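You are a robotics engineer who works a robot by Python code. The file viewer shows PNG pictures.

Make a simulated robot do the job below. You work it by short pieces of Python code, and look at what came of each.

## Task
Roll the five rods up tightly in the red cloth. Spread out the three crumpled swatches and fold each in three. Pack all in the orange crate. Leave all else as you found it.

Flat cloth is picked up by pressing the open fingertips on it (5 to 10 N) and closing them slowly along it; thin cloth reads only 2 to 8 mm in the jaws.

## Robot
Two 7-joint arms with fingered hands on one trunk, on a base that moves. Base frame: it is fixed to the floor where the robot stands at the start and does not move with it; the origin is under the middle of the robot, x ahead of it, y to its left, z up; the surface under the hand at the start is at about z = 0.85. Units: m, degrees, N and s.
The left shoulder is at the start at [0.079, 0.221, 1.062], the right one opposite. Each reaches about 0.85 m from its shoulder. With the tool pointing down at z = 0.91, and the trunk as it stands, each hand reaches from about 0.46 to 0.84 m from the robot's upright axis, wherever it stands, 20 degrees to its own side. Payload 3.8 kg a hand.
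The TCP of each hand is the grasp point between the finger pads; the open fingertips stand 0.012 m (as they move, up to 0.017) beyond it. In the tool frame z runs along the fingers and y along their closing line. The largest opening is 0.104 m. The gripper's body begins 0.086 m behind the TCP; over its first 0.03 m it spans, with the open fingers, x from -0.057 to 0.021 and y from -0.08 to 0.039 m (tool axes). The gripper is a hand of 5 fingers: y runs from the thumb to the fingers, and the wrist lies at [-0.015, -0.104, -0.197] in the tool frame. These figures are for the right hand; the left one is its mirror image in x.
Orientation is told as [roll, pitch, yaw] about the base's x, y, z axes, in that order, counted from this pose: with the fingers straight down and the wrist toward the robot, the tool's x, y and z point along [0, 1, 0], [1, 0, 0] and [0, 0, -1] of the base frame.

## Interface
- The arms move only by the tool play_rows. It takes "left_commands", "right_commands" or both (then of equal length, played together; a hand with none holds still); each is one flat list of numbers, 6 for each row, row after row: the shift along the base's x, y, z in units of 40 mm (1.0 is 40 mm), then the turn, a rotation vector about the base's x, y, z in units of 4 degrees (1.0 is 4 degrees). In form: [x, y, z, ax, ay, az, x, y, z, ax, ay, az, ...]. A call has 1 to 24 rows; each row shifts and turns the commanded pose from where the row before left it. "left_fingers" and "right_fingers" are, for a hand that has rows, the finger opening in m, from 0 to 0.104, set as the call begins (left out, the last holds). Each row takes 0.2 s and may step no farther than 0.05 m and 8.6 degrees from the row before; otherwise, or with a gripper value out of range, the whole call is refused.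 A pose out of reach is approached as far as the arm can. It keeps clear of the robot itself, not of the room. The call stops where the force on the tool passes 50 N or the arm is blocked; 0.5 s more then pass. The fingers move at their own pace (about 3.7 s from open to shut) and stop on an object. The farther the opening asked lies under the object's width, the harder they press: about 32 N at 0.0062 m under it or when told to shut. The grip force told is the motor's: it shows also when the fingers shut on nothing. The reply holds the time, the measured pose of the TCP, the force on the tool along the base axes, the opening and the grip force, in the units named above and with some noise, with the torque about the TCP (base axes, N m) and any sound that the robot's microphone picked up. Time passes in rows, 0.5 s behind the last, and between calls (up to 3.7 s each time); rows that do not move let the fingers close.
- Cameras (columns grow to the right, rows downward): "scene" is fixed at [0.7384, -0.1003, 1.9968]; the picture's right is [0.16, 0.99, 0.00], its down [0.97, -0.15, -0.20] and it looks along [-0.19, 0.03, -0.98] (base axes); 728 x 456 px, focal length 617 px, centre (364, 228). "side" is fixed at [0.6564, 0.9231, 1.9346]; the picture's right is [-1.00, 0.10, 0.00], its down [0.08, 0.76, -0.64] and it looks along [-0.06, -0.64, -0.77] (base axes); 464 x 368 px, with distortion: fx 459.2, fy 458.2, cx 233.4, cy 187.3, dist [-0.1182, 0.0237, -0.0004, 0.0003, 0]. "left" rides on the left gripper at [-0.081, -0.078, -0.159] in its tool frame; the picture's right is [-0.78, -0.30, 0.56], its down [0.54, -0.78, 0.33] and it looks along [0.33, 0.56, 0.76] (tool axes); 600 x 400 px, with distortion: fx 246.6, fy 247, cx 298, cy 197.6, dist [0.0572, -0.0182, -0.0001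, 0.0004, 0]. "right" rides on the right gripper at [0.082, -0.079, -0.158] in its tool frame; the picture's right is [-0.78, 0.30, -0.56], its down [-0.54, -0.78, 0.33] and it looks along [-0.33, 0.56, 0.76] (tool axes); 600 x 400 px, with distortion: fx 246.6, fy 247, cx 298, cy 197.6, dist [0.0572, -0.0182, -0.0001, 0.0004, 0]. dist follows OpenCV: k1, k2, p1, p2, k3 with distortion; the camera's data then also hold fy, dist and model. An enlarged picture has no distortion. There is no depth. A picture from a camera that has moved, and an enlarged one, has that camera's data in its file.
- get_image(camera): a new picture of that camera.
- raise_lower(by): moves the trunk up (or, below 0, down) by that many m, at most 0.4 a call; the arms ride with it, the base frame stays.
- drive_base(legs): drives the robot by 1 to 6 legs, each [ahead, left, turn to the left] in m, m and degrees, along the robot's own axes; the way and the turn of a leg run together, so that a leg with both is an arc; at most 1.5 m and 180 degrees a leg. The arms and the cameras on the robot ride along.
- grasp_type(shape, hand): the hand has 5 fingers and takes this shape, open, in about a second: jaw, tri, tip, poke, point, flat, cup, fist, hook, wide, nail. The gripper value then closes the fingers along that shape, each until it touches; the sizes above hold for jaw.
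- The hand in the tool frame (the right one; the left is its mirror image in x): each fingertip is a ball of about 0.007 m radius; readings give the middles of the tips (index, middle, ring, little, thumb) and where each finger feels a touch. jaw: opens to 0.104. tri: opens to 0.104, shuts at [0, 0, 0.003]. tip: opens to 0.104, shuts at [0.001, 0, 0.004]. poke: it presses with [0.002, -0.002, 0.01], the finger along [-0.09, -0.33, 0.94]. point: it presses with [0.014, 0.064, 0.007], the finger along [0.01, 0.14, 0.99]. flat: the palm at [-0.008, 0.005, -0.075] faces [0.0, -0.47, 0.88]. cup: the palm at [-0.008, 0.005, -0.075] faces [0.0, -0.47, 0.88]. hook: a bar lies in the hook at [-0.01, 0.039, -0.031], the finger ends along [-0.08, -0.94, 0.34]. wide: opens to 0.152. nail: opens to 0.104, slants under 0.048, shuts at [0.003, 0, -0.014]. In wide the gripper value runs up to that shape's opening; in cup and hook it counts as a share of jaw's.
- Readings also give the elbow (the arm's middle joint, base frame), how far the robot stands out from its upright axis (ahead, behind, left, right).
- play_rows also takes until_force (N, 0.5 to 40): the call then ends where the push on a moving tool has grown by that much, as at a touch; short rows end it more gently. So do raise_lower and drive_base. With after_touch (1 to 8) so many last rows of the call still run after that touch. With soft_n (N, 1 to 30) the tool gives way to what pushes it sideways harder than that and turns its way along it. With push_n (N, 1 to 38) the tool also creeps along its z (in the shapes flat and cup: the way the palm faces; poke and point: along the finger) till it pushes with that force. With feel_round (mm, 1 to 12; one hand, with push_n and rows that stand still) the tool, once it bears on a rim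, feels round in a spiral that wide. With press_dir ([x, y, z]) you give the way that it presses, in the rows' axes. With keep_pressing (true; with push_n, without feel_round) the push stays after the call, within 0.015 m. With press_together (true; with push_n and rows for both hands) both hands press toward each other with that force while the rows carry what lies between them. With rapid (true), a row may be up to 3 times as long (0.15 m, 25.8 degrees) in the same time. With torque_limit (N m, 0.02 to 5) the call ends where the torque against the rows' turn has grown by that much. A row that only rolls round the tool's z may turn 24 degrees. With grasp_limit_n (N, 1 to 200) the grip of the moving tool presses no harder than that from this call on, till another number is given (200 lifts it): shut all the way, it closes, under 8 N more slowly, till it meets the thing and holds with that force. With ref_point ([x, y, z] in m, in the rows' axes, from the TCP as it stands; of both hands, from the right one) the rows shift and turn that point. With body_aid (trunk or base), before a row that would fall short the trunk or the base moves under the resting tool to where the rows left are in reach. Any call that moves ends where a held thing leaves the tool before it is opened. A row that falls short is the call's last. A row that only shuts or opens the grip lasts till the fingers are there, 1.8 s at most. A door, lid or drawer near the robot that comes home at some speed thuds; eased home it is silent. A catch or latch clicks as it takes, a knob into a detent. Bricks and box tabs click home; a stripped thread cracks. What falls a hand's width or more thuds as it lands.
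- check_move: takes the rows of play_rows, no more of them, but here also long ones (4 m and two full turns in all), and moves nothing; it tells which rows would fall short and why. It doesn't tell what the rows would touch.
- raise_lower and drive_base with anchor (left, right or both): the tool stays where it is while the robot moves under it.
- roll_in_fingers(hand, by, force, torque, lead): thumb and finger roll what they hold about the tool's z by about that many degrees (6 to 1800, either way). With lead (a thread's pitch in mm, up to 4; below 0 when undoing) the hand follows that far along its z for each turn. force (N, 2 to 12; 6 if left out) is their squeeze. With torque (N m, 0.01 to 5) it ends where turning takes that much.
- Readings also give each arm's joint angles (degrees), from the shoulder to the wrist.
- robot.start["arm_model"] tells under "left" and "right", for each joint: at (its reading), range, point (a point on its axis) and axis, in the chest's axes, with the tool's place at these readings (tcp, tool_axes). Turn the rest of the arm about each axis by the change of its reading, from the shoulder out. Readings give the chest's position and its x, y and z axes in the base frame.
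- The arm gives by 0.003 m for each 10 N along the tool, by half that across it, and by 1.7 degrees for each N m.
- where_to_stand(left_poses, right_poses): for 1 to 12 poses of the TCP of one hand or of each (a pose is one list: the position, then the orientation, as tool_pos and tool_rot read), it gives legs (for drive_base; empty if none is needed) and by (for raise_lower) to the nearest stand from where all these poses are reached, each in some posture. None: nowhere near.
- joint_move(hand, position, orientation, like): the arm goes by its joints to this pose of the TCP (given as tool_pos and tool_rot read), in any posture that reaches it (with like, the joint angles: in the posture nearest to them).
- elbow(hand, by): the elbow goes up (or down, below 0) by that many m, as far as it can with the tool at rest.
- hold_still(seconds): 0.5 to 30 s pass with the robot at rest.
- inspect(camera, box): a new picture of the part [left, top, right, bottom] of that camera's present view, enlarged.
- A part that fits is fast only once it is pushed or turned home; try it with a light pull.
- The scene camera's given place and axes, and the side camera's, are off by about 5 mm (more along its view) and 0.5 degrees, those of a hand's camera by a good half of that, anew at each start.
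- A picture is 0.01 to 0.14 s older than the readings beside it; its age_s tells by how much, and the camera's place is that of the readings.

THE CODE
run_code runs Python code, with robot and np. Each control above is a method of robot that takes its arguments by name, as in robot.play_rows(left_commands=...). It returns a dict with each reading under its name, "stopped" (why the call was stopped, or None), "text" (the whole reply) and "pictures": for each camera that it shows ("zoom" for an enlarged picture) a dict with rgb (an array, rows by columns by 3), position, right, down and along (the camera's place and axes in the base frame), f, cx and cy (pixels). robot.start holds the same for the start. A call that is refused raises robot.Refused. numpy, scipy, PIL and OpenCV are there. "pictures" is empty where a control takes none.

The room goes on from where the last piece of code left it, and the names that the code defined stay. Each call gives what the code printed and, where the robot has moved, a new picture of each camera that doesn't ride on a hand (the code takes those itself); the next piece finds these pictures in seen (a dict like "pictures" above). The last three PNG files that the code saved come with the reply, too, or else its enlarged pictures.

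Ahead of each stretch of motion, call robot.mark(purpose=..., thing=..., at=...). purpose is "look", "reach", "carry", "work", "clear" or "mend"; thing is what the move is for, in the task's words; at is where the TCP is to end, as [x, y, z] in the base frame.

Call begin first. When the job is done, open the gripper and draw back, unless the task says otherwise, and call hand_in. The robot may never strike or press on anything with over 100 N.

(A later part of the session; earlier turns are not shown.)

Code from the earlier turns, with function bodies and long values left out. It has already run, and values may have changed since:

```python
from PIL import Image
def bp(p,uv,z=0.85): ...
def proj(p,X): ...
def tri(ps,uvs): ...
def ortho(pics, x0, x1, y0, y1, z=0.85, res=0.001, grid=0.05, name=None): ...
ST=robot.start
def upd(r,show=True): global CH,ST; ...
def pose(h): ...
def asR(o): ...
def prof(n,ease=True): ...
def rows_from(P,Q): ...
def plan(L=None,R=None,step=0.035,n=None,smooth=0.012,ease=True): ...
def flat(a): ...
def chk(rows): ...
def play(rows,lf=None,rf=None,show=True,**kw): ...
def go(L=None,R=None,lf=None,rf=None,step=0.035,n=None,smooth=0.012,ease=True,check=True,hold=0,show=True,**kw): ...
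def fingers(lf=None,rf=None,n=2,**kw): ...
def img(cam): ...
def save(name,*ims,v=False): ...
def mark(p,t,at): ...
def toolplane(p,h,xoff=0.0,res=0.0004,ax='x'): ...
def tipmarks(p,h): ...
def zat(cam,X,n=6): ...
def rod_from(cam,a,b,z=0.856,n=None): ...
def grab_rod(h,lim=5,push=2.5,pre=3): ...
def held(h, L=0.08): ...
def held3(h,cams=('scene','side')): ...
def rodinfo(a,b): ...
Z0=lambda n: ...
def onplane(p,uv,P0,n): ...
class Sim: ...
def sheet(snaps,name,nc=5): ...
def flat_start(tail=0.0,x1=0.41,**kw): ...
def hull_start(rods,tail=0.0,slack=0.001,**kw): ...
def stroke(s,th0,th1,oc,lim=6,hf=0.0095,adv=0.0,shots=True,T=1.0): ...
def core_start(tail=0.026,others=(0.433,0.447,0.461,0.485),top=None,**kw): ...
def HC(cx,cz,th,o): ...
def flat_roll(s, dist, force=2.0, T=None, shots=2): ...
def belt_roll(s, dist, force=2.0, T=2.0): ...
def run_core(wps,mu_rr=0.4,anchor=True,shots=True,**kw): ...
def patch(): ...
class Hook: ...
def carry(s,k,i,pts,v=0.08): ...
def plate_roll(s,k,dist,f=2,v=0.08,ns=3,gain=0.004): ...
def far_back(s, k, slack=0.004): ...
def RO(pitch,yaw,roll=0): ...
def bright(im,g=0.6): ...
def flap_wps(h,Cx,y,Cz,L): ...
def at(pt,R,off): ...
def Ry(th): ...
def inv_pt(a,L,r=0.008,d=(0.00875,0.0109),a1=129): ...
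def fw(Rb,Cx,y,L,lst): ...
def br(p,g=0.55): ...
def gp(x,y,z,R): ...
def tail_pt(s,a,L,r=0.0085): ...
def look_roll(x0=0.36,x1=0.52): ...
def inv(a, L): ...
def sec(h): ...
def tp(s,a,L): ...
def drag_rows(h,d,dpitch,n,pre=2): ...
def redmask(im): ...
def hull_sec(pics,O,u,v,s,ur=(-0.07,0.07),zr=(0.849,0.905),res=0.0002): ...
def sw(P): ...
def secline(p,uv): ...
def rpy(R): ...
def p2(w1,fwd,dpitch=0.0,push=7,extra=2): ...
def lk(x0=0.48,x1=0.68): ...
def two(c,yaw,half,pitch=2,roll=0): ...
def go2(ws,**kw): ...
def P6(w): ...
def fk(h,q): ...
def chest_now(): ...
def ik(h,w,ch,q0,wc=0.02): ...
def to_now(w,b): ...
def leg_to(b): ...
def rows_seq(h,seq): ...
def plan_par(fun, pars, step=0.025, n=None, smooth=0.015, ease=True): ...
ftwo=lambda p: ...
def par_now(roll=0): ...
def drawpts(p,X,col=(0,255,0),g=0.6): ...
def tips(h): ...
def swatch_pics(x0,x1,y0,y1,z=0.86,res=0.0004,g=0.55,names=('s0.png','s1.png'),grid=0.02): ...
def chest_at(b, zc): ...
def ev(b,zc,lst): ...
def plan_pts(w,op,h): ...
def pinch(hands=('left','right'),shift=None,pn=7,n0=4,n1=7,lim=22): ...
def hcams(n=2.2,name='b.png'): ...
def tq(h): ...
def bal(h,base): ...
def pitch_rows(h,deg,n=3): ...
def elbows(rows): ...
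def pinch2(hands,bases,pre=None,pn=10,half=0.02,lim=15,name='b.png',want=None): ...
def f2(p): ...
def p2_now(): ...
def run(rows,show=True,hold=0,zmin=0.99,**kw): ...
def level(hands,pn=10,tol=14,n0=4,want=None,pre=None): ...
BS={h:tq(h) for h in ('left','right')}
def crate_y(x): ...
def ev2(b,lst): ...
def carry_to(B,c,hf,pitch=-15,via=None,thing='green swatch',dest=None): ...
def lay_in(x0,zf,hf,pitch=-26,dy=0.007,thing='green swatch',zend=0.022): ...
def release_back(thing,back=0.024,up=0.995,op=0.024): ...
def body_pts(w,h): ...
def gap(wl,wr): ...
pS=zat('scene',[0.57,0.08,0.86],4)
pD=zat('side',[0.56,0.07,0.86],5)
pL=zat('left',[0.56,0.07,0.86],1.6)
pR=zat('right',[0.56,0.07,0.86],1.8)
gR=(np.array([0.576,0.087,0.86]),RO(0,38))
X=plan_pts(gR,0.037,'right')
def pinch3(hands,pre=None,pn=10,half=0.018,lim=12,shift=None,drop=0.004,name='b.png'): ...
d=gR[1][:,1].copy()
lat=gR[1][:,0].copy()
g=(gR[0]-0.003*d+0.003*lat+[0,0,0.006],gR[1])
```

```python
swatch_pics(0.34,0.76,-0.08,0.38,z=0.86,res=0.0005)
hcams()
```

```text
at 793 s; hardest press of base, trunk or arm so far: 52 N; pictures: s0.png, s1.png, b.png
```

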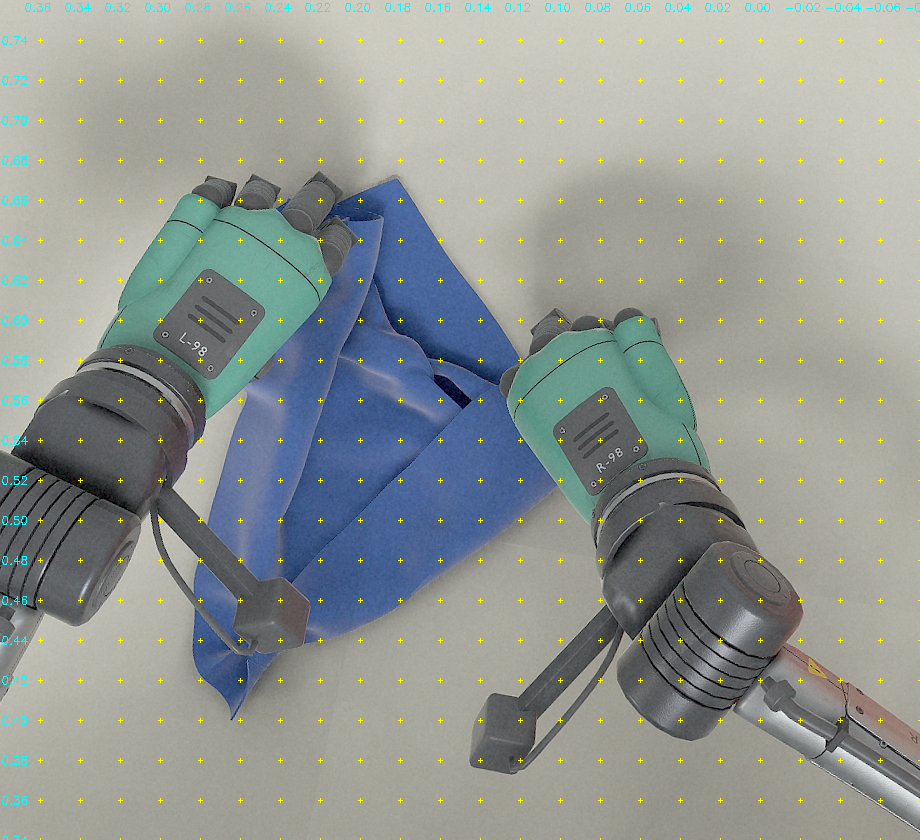

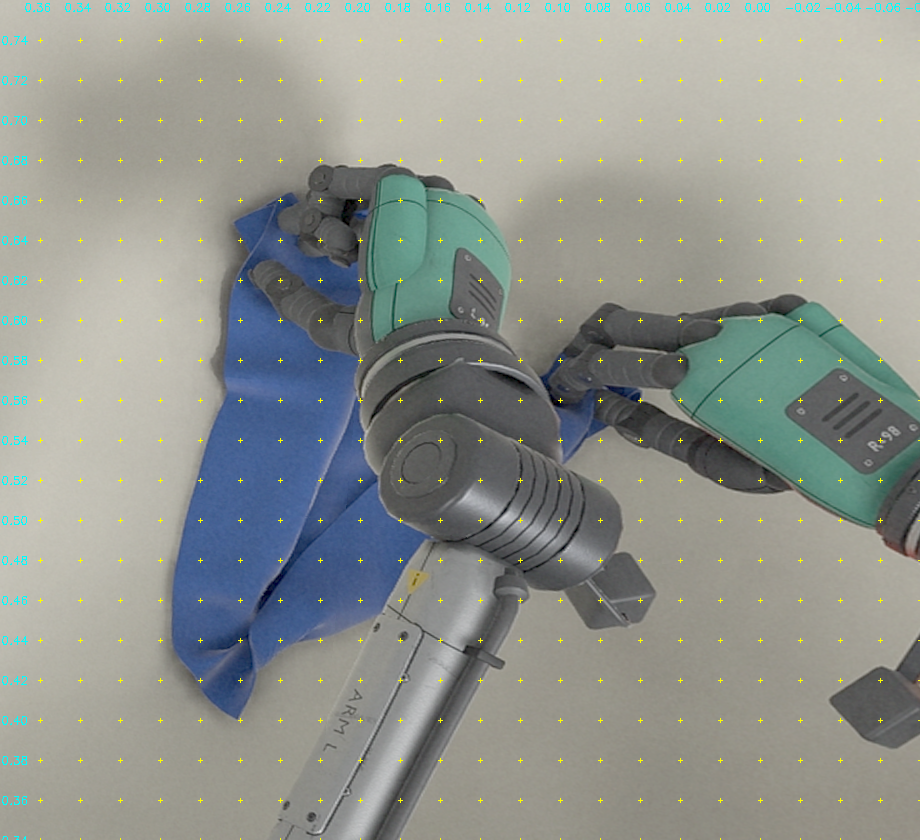

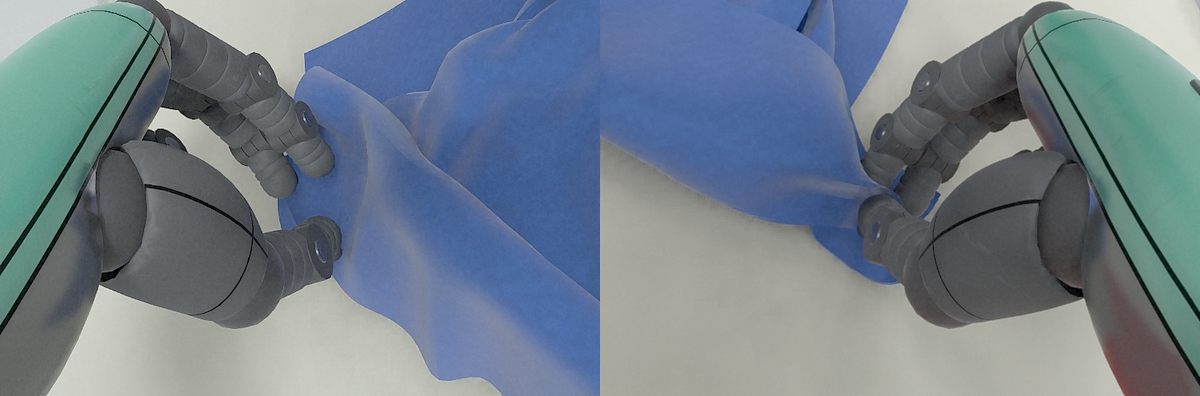

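```python
P,R=pose('right'); print(P,rpy(R))
mark('work','blue swatch',P+[-0.004,-0.004,0.035])
rows=plan(None,[(P+[-0.004,-0.004,0.035],R)],n=5)
r=run(rows,hold=2)
hcams(2.5)
swatch_pics(0.34,0.76,-0.08,0.38,z=0.86,res=0.0005,names=('s0.png',None))
```

```text
[0.5631 0.0811 0.8595] [ 0.3  0.4 38. ]
right elbow end [ 0.29 -0.25  1.03] min z 1.03 min y -0.25 [ 36  10 -53  93  23 -70  17]
t=794.5 stopped=None base [0.0892, -0.0044, -0.1]
  l [0.631, 0.235, 0.8652] [11.9, 0.8, -39.8] F [-1.0, 0.6, 2.6] open 0.0137 grip 0.1 elb [0.23 0.41 1.08]
  r [0.5591, 0.0765, 0.8921] [0.2, 0.7, 38.0] F [0.2, 0.0, -0.7] open 0.0061 grip 12.6 elb [ 0.29 -0.25  1.03]
  > left_mean force: [-0.81, 0.58, 2.66]
  > left_still pressing with: 2
  > right_mean force: [0.15, -0.08, -0.3]
  > right joints allow a turn about the tool's z of: [70.0, -100.0]
  > hardest press of base, trunk or arm so far: 52 N
  > stops so far: 1
at 795 s; hardest press of base, trunk or arm so far: 52 N; pictures: scene, side, b.png, s0.png
```

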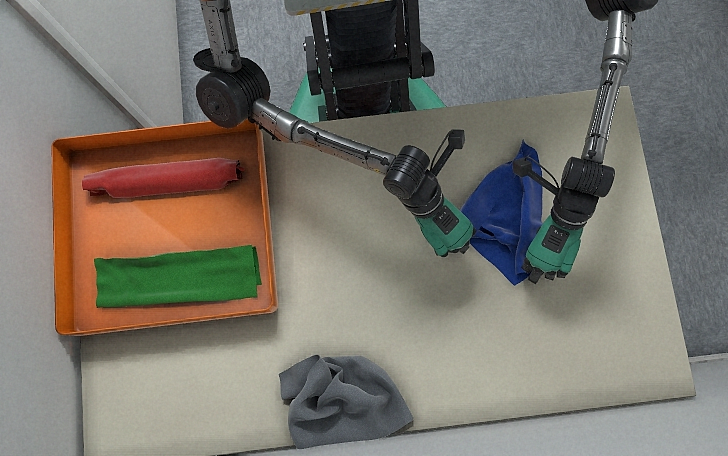

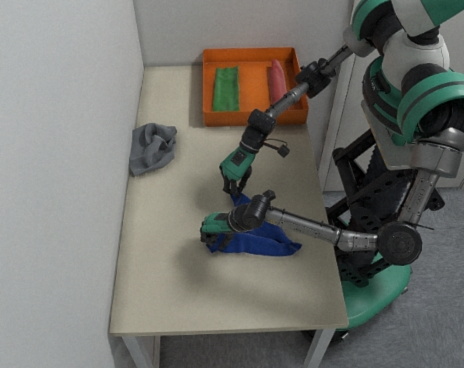

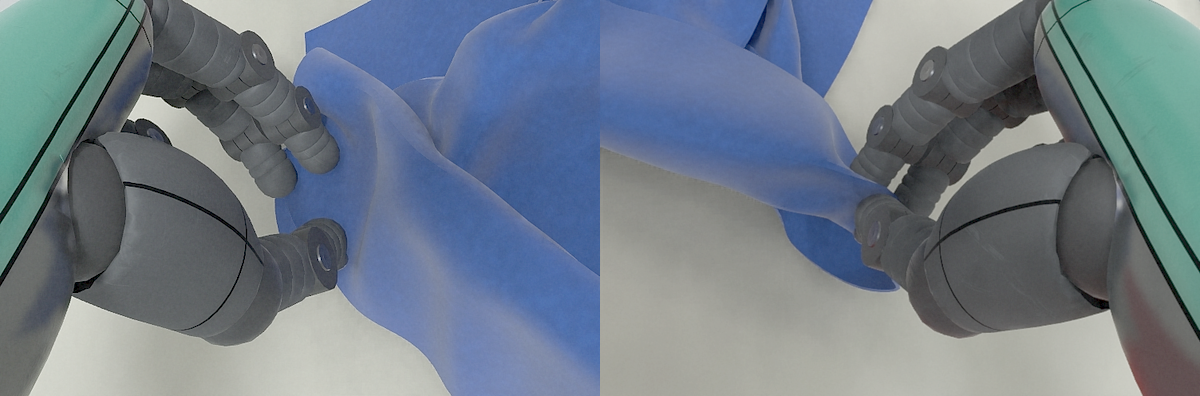

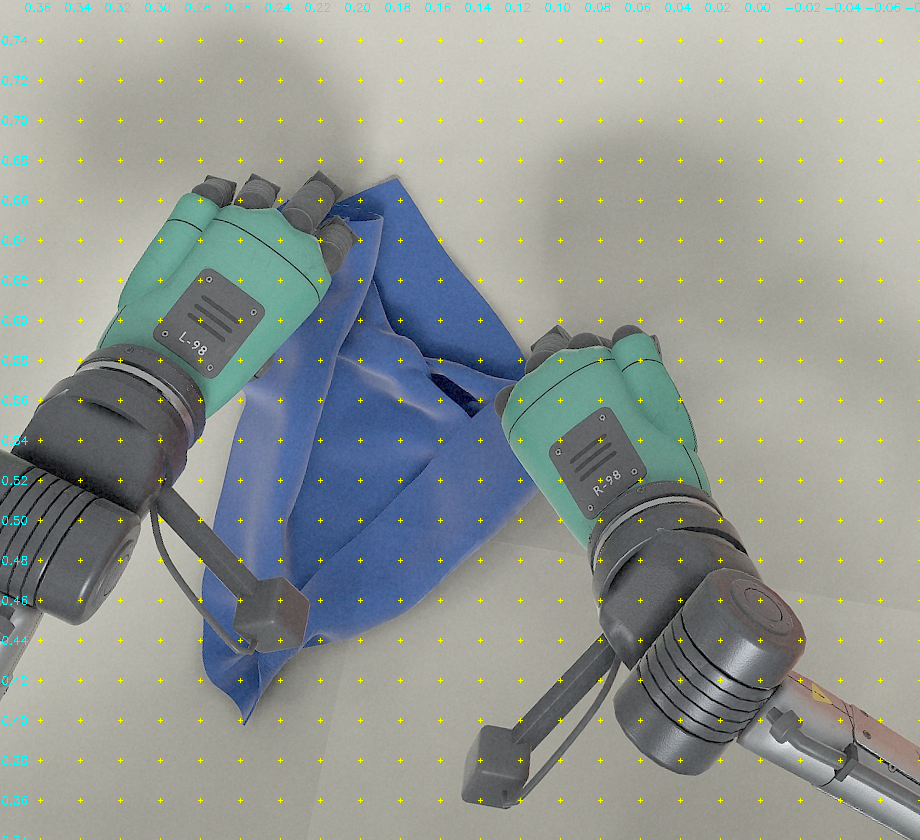

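```python
P,R=pose('right')
W=[(np.array([0.515,0.025,0.90]),RO(0.5,26)),(np.array([0.455,-0.02,0.89]),RO(2,14))]
rows=plan(None,W,step=0.018)
print(chk(rows))
mark('work','blue swatch',W[-1][0])
r=run(rows,hold=1)
hcams(1.6)
swatch_pics(0.34,0.76,-0.12,0.34,z=0.86,res=0.0005)
```

```text
every row is in reach
right elbow end [ 0.19 -0.32  1.  ] min z 1.00 min y -0.32 [ 15  25 -50 123   3 -85  42]
t=797.2 stopped=None base [0.0892, -0.0044, -0.1]
  l [0.6312, 0.2353, 0.8625] [12.0, 0.9, -39.8] F [-0.4, 0.3, -0.4] open 0.0138 grip 0.0 elb [0.23 0.41 1.08]
  r [0.4552, -0.02, 0.8899] [-0.3, 2.4, 14.2] F [0.2, 0.0, -0.1] open 0.005 grip 11.7 elb [ 0.2  -0.32  1.  ]
  > left_still pressing with: 2
  > right joints allow a turn about the tool's z of: [60.0, -230.0]
  > hardest press of base, trunk or arm so far: 52 N
  > stops so far: 1
at 797 s; hardest press of base, trunk or arm so far: 52 N; pictures: scene, side, b.png, s0.png, s1.png
```

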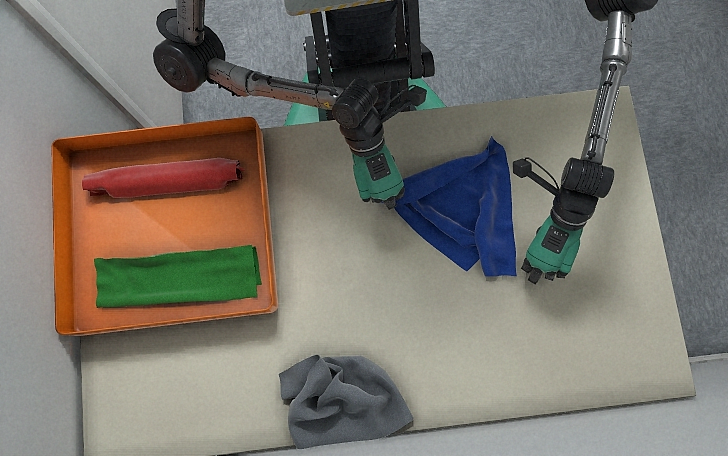

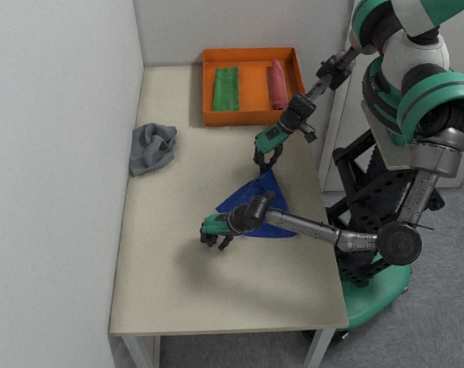

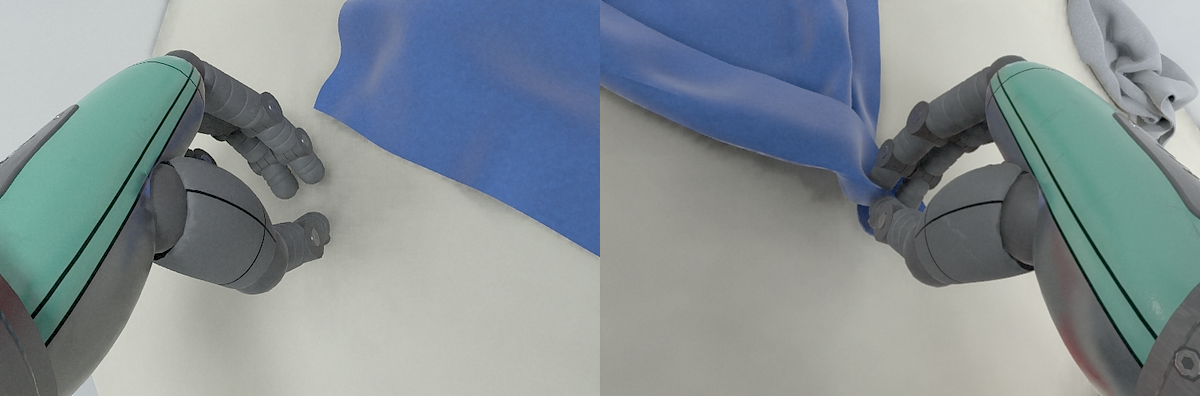

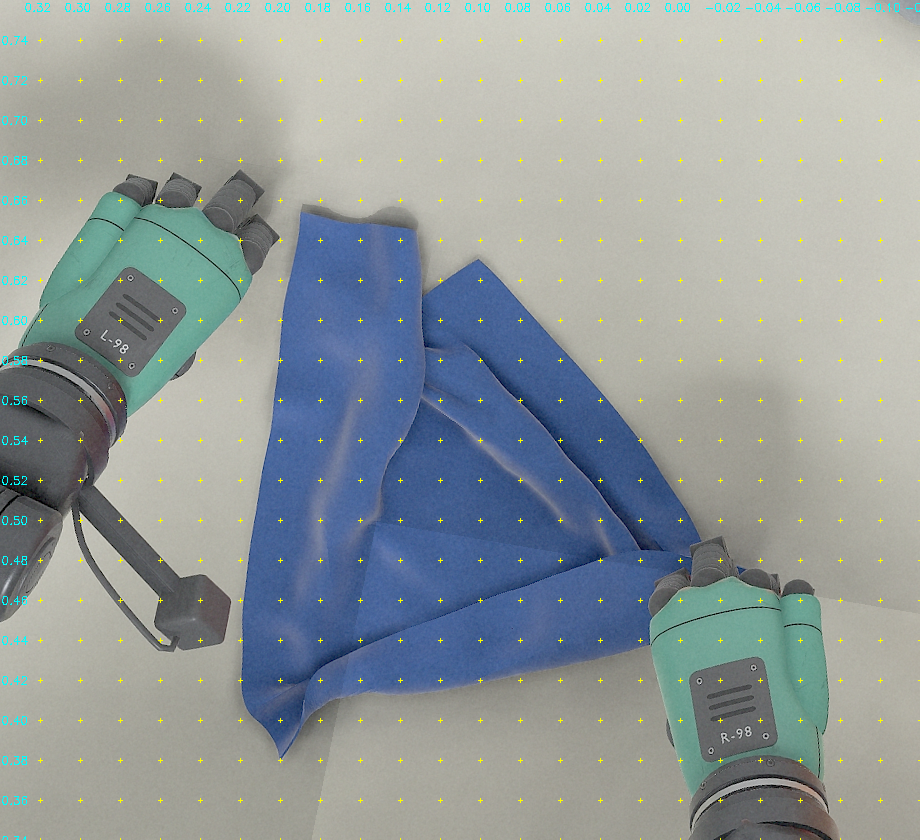

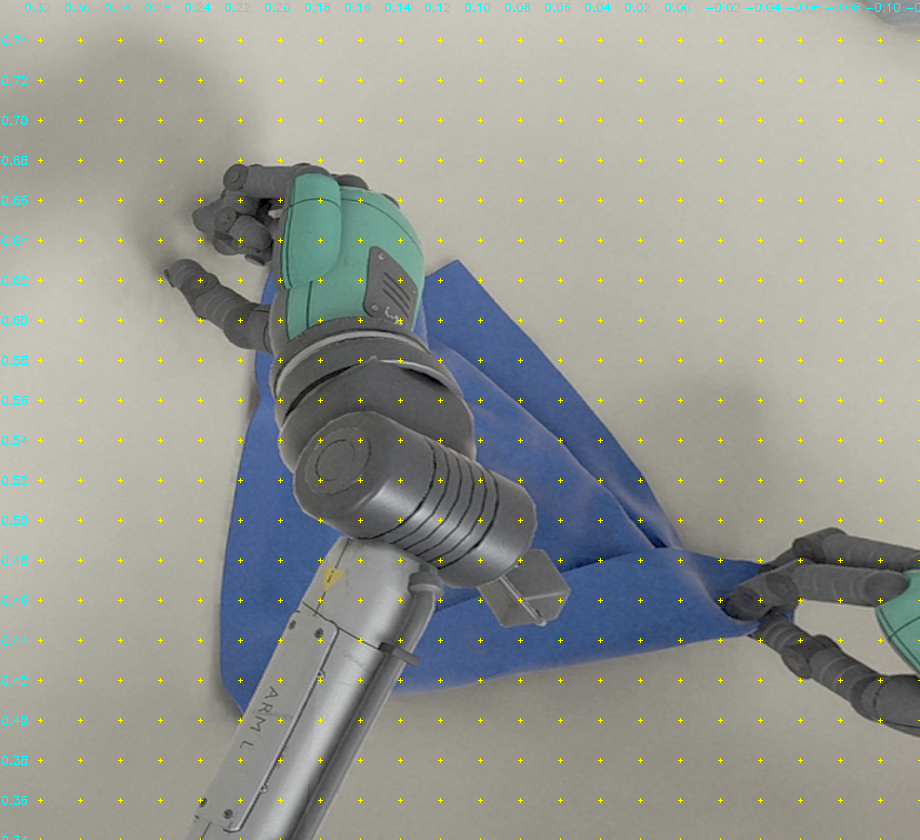

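```python
print(ST['left_fingertips'],ST['right_fingertips'])
P,R=pose('left'); print(np.round([(R.T@(np.array(t)-P)) for t in ST['left_fingertips']],4))
for yaw in (-65,-75,-85):
    Rn=RO(-12,yaw); w=at((0.637,0.179,0.866),Rn,(0,-0.027,0.003))
    rows=plan([(P+[0,0,0.02],R),(w[0]+[0,0,0.015],Rn),w],None,step=0.02)
    print(yaw,chk(rows),w[0]); elbows(rows)
z=zat('left',np.array([0.63,0.16,0.855]),3); save('b.png',br(z['rgb']))
swatch_pics(0.55,0.69,0.06,0.22,z=0.852,res=0.0002,names=('s0.png',None),grid=0.01)
```

```text
[[-0.0083, 0.0125, 0.0036], [0.0093, 0.0139, 0.0038], [0.025, -0.0067, -0.0545], [0.0361, -0.0079, -0.0615], [-0.0005, -0.0148, 0.0029]] [[0.0092, 0.0078, 0.0026], [-0.0096, 0.0083, 0.0028], [-0.025, -0.0042, -0.0656], [-0.0373, -0.005, -0.0697], [0.0009, -0.0043, 0.0014]]
[[-0.7475 -0.3352  0.7247]
 [-0.7354 -0.3225  0.7269]
 [-0.7531 -0.2964  0.7823]
 [-0.7484 -0.287   0.7903]
 [-0.7632 -0.3117  0.7217]]
-65 every row is in reach [0.6479 0.1556 0.8745]
left elbow end [0.28 0.36 1.07] min z 1.07 min y 0.36 [ 37  31 -32  71  83 -61 -61]
-75 every row is in reach [0.6437 0.1541 0.8745]
left elbow end [0.3  0.35 1.08] min z 1.08 min y 0.35 [ 41  29 -33  63  87 -69 -72]
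-85 every row is in reach [0.6392 0.1533 0.8745]
left elbow end [0.32 0.33 1.09] min z 1.08 min y 0.33 [ 46  26 -34  55  89 -77 -83]
at 797 s; hardest press of base, trunk or arm so far: 52 N; pictures: scene, side, b.png, s0.png
```

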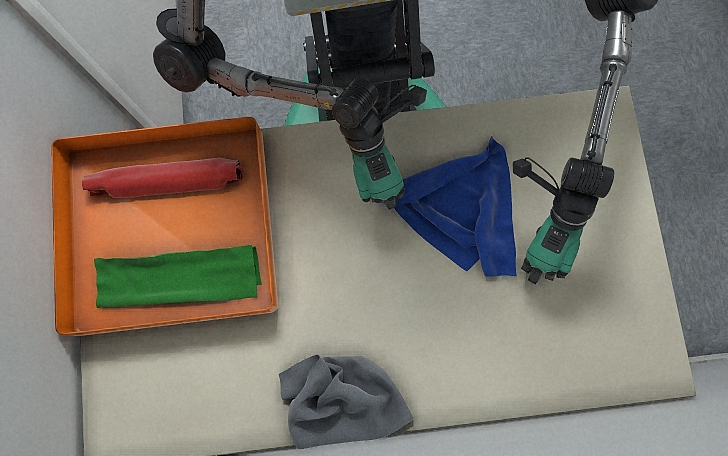

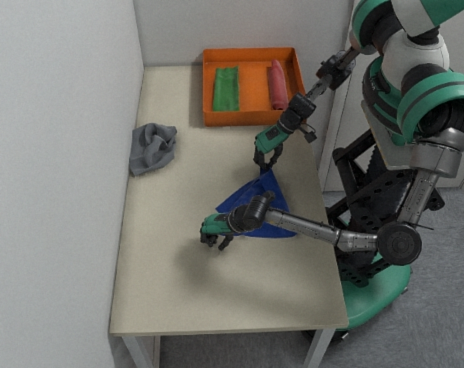

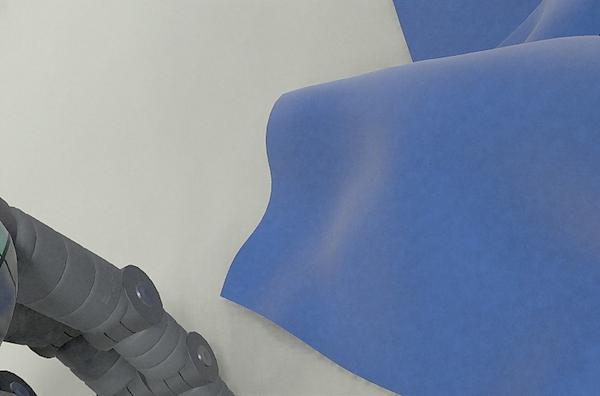

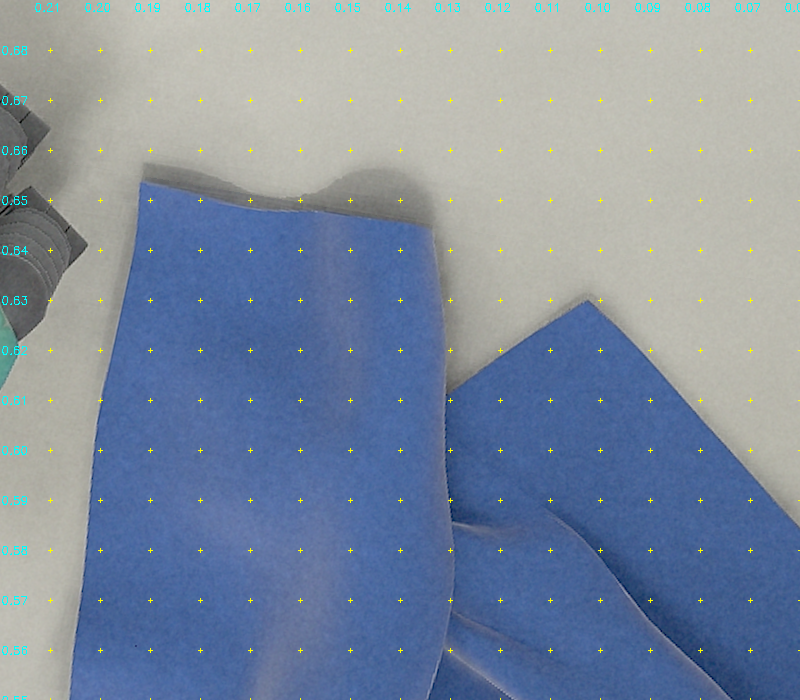

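```python
P,R=pose('left')
Rn=RO(-12,-85); w=at((0.635,0.180,0.866),Rn,(0,-0.027,0.003))
mark('reach','blue swatch',w[0])
rows=plan([(P+[0,-0.004,0.02],RO(-3,-48,9)),(w[0]+[0,0.005,0.018],RO(-11,-80)),w],None,step=0.022)
r=run(rows,lf=0.04,hold=2)
BS['left']=tq('left')
a=np.zeros((5,6)); a[:2,2]=-0.002/0.04
mark('work','blue swatch',w[0]-[0,0,0.008])
r=play({'left':a},push_n=5,keep_pressing=True)
P,R=pose('left'); print('tips',np.round([P+R@np.array(t) for t in ST['left_fingertips']],4)); bal('left',BS['left'])
hcams(2.0)
```

```text
left elbow end [0.31 0.33 1.09] min z 1.08 min y 0.33 [ 45  27 -34  56  89 -77 -82]
t=800.7 stopped=None base [0.0892, -0.0044, -0.1]
  l [0.6378, 0.1543, 0.8743] [-0.1, -12.0, -84.8] F [0.4, 0.0, 0.0] open 0.0382 grip 0.1 elb [0.32 0.34 1.09]
  r [0.4552, -0.0203, 0.8896] [-0.3, 2.4, 14.2] F [0.2, 0.2, 0.0] open 0.005 grip 12.0 elb [ 0.2  -0.32  1.  ]
  > left_mean force: [0.47, 0.11, -0.1]
  > right_mean force: [0.07, 0.02, -0.16]
  > left joints allow a turn about the tool's z of: [30.0, -220.0]
  > hardest press of base, trunk or arm so far: 52 N
  > stops so far: 1
t=802.1 stopped=None base [0.0893, -0.0043, -0.1]
  l [0.6383, 0.1529, 0.8667] [0.1, -11.8, -84.7] F [0.2, 1.0, 5.8] open 0.0379 grip 0.0 elb [0.32 0.33 1.09]
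  r [0.4548, -0.0204, 0.8897] [-0.3, 2.4, 14.2] F [0.1, 0.0, -0.2] open 0.005 grip 12.0 elb [ 0.2  -0.32  1.  ]
  > left_mean force: [0.03, 0.8, 4.8]
  > left_still pressing with: 5
  > right_mean force: [0.1, 0.04, -0.16]
  > left joints allow a turn about the tool's z of: [20.0, -210.0]
  > hardest press of base, trunk or arm so far: 52 N
  > stops so far: 1
tips [[0.6327 0.1251 0.8677]
 [0.6491 0.1263 0.8682]
 [0.6615 0.1728 0.9187]
 [0.6723 0.1765 0.9253]
 [0.6365 0.1781 0.8577]]
left tool dF [-0.2  0.3 -6. ] dT [ 0.116  0.056 -0.019] load centre y -20.0 x 9.7 mm
at 802 s; hardest press of base, trunk or arm so far: 52 N; pictures: scene, side, b.png
```

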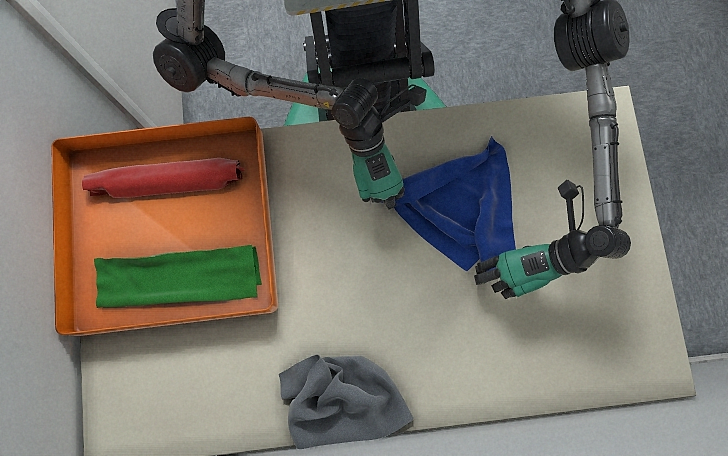

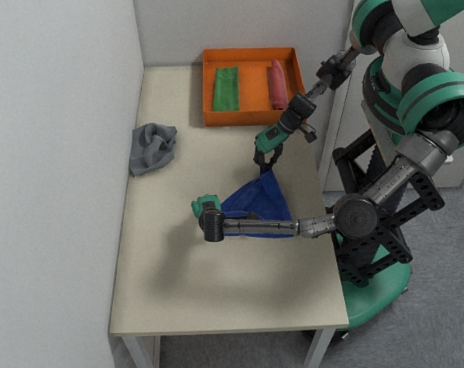

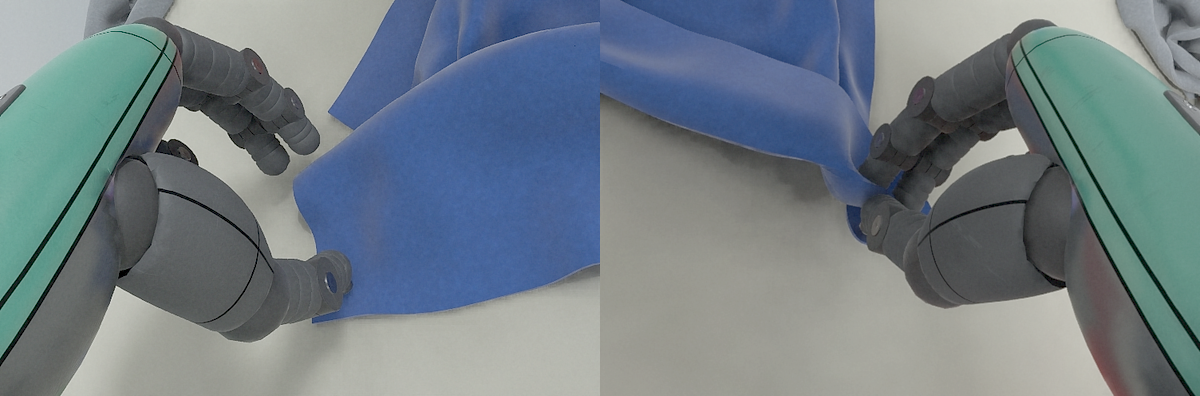

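```python
P,R=pose('right')
W=[(np.array([0.425,-0.062,0.888]),RO(7,8))]
rows=plan(None,W,step=0.012)
print(chk(rows)); elbows(rows)
mark('work','blue swatch',W[-1][0])
r=run(rows,hold=2,zmin=0.985)
hcams(1.6)
swatch_pics(0.32,0.74,-0.16,0.30,z=0.855,res=0.0005)
```

```text
every row is in reach
right elbow end [ 0.17 -0.35  1.01] min z 1.00 min y -0.35 [ 10  30 -46 129   6 -90  46]
right elbow end [ 0.17 -0.35  1.01] min z 1.00 min y -0.35 [ 10  30 -46 129   6 -90  46]
t=803.9 stopped=None base [0.0892, -0.0043, -0.1]
  l [0.6386, 0.1524, 0.8666] [0.1, -11.8, -84.8] F [0.4, 0.5, 5.2] open 0.0394 grip 0.1 elb [0.32 0.33 1.09]
  r [0.425, -0.0617, 0.8881] [0.1, 6.7, 8.0] F [0.6, 0.3, 0.0] open 0.005 grip 11.9 elb [ 0.17 -0.35  1.01]
  > left_mean force: [0.62, 0.35, 5.87]
  > left_still pressing with: 5
  > right_mean force: [0.47, 0.19, -0.09]
  > right joints allow a turn about the tool's z of: [50.0, -240.0]
  > hardest press of base, trunk or arm so far: 52 N
  > stops so far: 1
at 804 s; hardest press of base, trunk or arm so far: 52 N; pictures: scene, side, b.png, s0.png, s1.png
```

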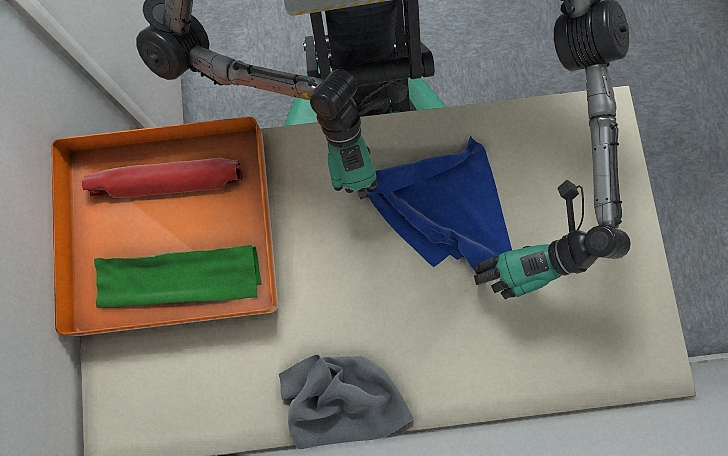

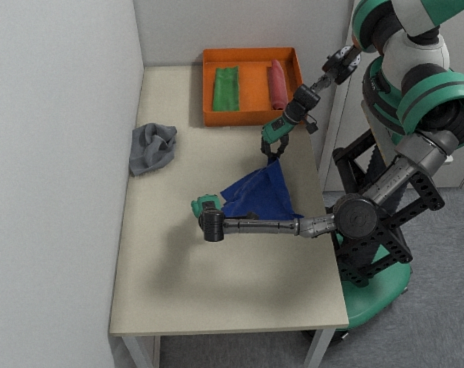

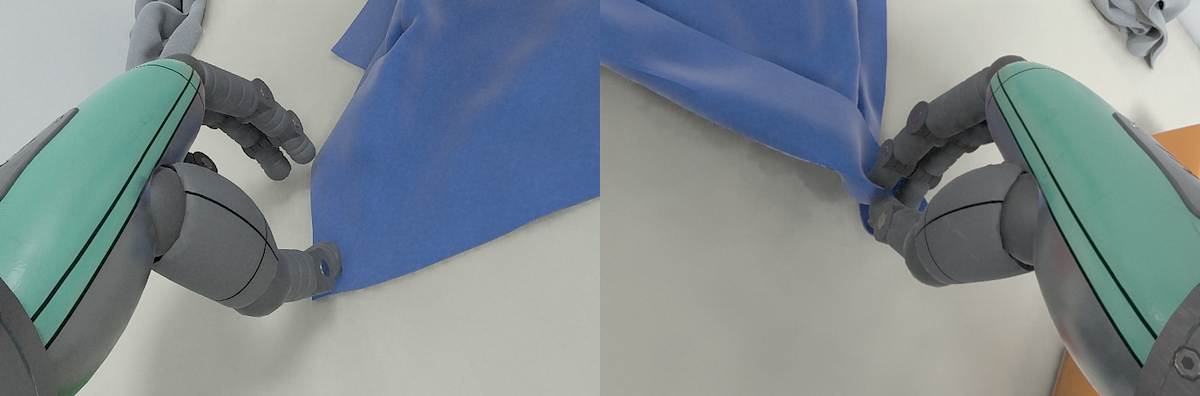

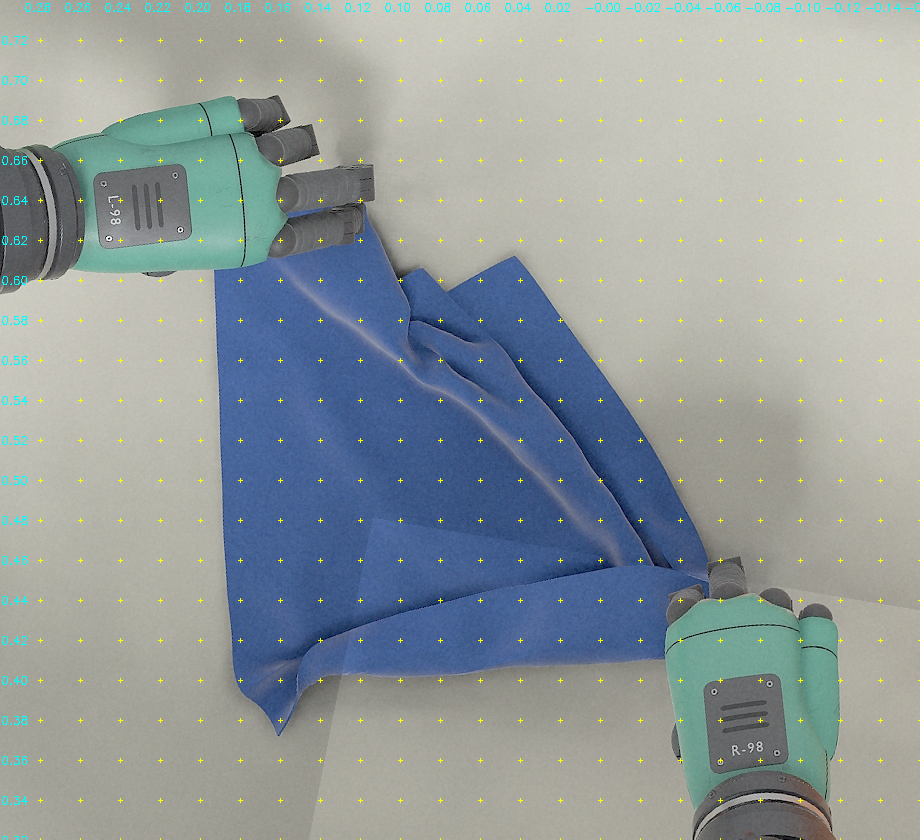

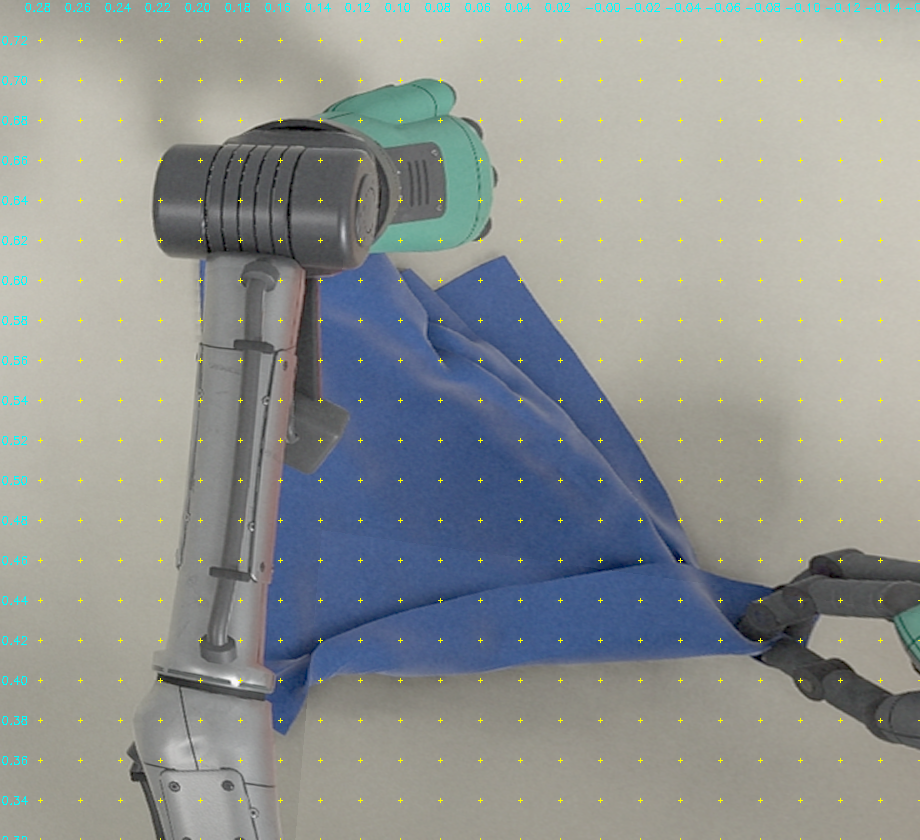

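```python
P,R=pose('right')
mark('clear','blue swatch',P+[0,-0.005,0.0])
rows=plan(None,[(P+[-0.002,-0.006,-0.010],R)],n=3,ease=False); rows={'right':np.vstack([rows['right'],np.zeros((2,6))])}
r=run(rows,rf=0.04,grasp_limit_n=200,zmin=0.98,show=False)
P,R=pose('right')
Rn=RO(-12,25); w=at((0.594,0.045,0.872),Rn,(0,-0.027,0.003))
mark('reach','blue swatch',w[0])
rows=plan(None,[(P+[0.004,-0.008,0.035],RO(5,10)),((P+w[0])/2+[0,-0.005,0.045],RO(-3,17)),(w[0]+[-0.005,-0.004,0.015],RO(-11,24)),w],step=0.028)
r=run(rows,hold=2,zmin=0.98)
BS['right']=tq('right')
hcams(2.0)
swatch_pics(0.32,0.74,-0.16,0.30,z=0.855,res=0.0005,names=('s0.png',None))
```

```text
right elbow end [ 0.16 -0.36  1.01] min z 1.01 min y -0.36 [  9  31 -46 129   5 -88  46]
right elbow end [ 0.27 -0.26  1.02] min z 1.01 min y -0.35 [ 32  11 -51  89   7 -56  30]
t=808.6 stopped=None base [0.0892, -0.0044, -0.1]
  l [0.6378, 0.153, 0.8668] [0.0, -11.8, -84.7] F [-0.7, 0.5, 5.4] open 0.0385 grip 0.0 elb [0.32 0.33 1.09]
  r [0.6162, 0.0559, 0.8813] [0.2, -11.7, 24.8] F [-0.6, -0.6, 0.4] open 0.0394 grip 0.1 elb [ 0.27 -0.26  1.02]
  > left_mean force: [-0.75, 0.09, 5.7]
  > left_still pressing with: 5
  > right_mean force: [-0.62, -0.38, 0.41]
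  > right joints allow a turn about the tool's z of: [60.0, -110.0]
  > hardest press of base, trunk or arm so far: 52 N
  > stops so far: 1
at 809 s; hardest press of base, trunk or arm so far: 52 N; pictures: scene, side, b.png, s0.png
```

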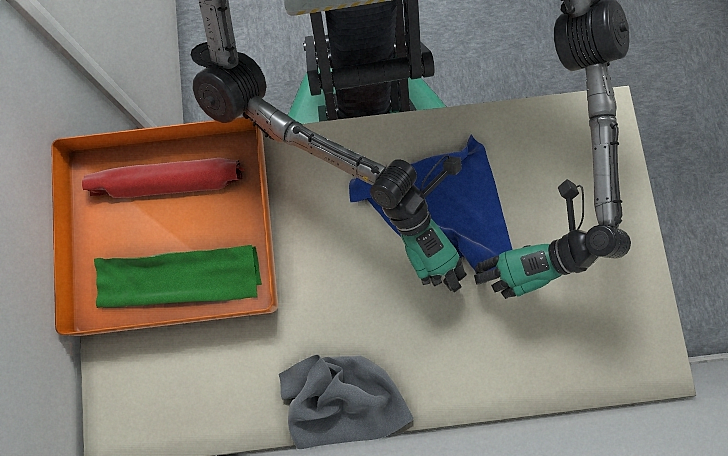

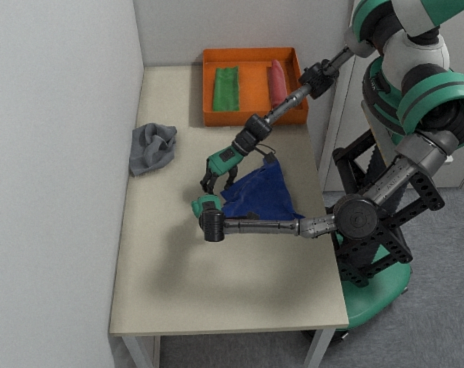

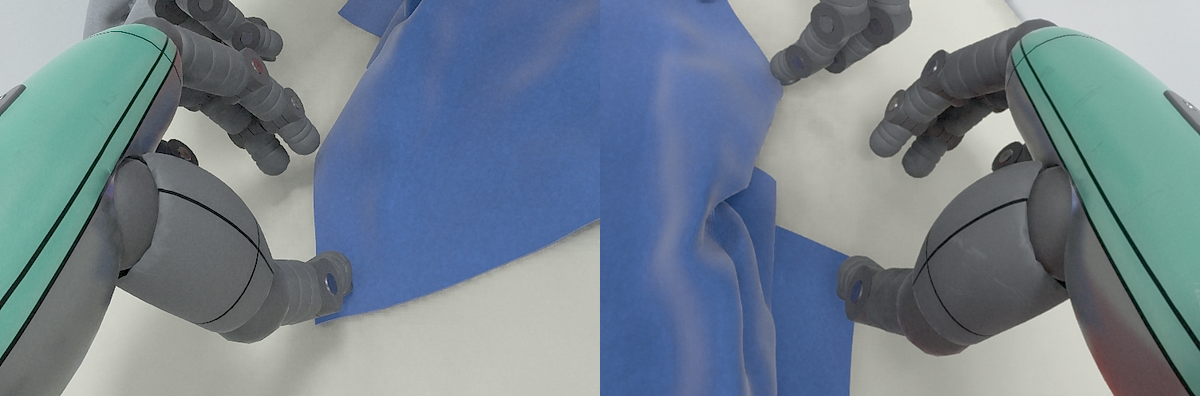

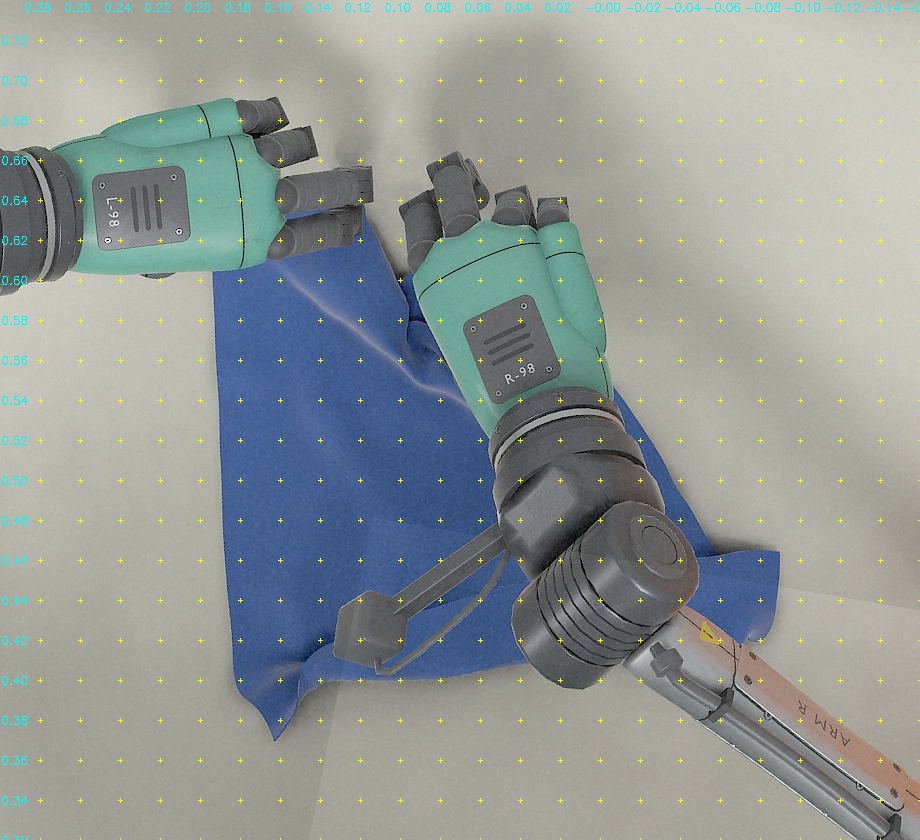

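```python
def land(h,n=4,z=0.852,name='b.png',extra=None):
    P,R=pose(h); T=[P+R@np.array(ST[h+'_fingertips'][i]) for i in (0,1,4)]
    zz=zat(h,np.r_[P[:2],z],n); im=br(zz['rgb']).copy()
    import cv2
    for t in T+(extra or []):
        for k in range(24):
            u=proj(zz,np.array([t[0]+0.006*np.cos(k/24*6.283),t[1]+0.006*np.sin(k/24*6.283),z]))[0]
            cv2.circle(im,(int(u[0]),int(u[1])),1,(255,255,0),-1)
    print(np.round(T,4)); 
    if name: save(name,im)
    return zz,im
zz,im=land('right',3)
print(bp(zz,(300,200),0.852))
```

```text
[[0.6371 0.0749 0.8828]
 [0.6445 0.059  0.8831]
 [0.5917 0.0446 0.8725]]
[0.6164 0.0563 0.852 ]
at 809 s; hardest press of base, trunk or arm so far: 52 N; pictures: b.png
```

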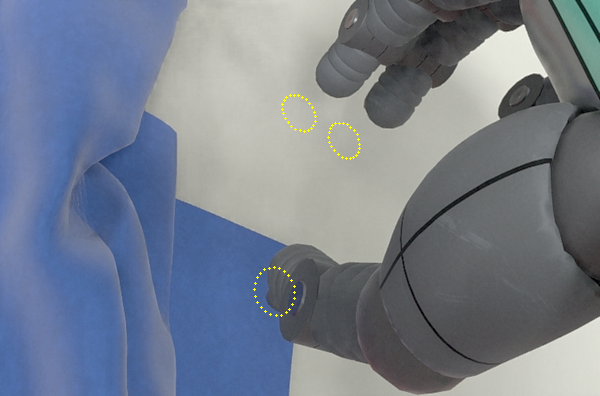

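```python
a1,a2=bp(zz,(293,346),0.851),bp(zz,(289,395),0.851); b1,b2=bp(zz,(178,199),0.851),bp(zz,(280,244),0.851)
u=(a2-a1)/np.linalg.norm(a2-a1); v=(b1-b2)/np.linalg.norm(b1-b2)
s=np.linalg.lstsq(np.c_[u[:2],-v[:2]],(b2-a1)[:2],rcond=None)[0]; B4=a1+s[0]*u; print(B4,u,v)
T=B4+0.017*u+0.013*v; print('thumb target',T)
P,R=pose('right'); OFF=(0,-0.027,0.003)
w=at((T[0]-0.001,T[1],0.862),R,OFF)
mark('reach','blue swatch',w[0])
r=run(plan(None,[w],n=2,ease=False),show=False)
a=np.zeros((4,6)); a[:1,2]=-0.002/0.04
r=play({'right':a},push_n=4)
zz,im=land('right',3)
```

```text
[0.6059 0.0459 0.851 ] [-0.8093 -0.5875  0.    ] [-0.4864  0.8737  0.    ]
thumb target [0.5858 0.0473 0.851 ]
right elbow end [ 0.27 -0.26  1.02] min z 1.02 min y -0.26 [ 30  11 -51  89   6 -55  31]
t=810.7 stopped=None base [0.0892, -0.0044, -0.1]
  l [0.6379, 0.1529, 0.8663] [0.0, -11.9, -84.7] F [-0.2, 0.3, 4.9] open 0.04 grip 0.1 elb [0.32 0.33 1.09]
  r [0.6091, 0.0584, 0.8669] [0.3, -11.7, 24.8] F [-0.9, -0.6, 4.0] open 0.0394 grip 0.0 elb [ 0.27 -0.26  1.02]
  > left_mean force: [-0.55, 0.18, 4.27]
  > left_still pressing with: 5
  > right_mean force: [-0.99, -0.49, 3.57]
  > right joints allow a turn about the tool's z of: [50.0, -110.0]
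  > hardest press of base, trunk or arm so far: 52 N
  > stops so far: 1
[[0.63   0.0774 0.8684]
 [0.6374 0.0615 0.8687]
 [0.5853 0.0474 0.8582]]
at 811 s; hardest press of base, trunk or arm so far: 52 N; pictures: scene, side, b.png
```

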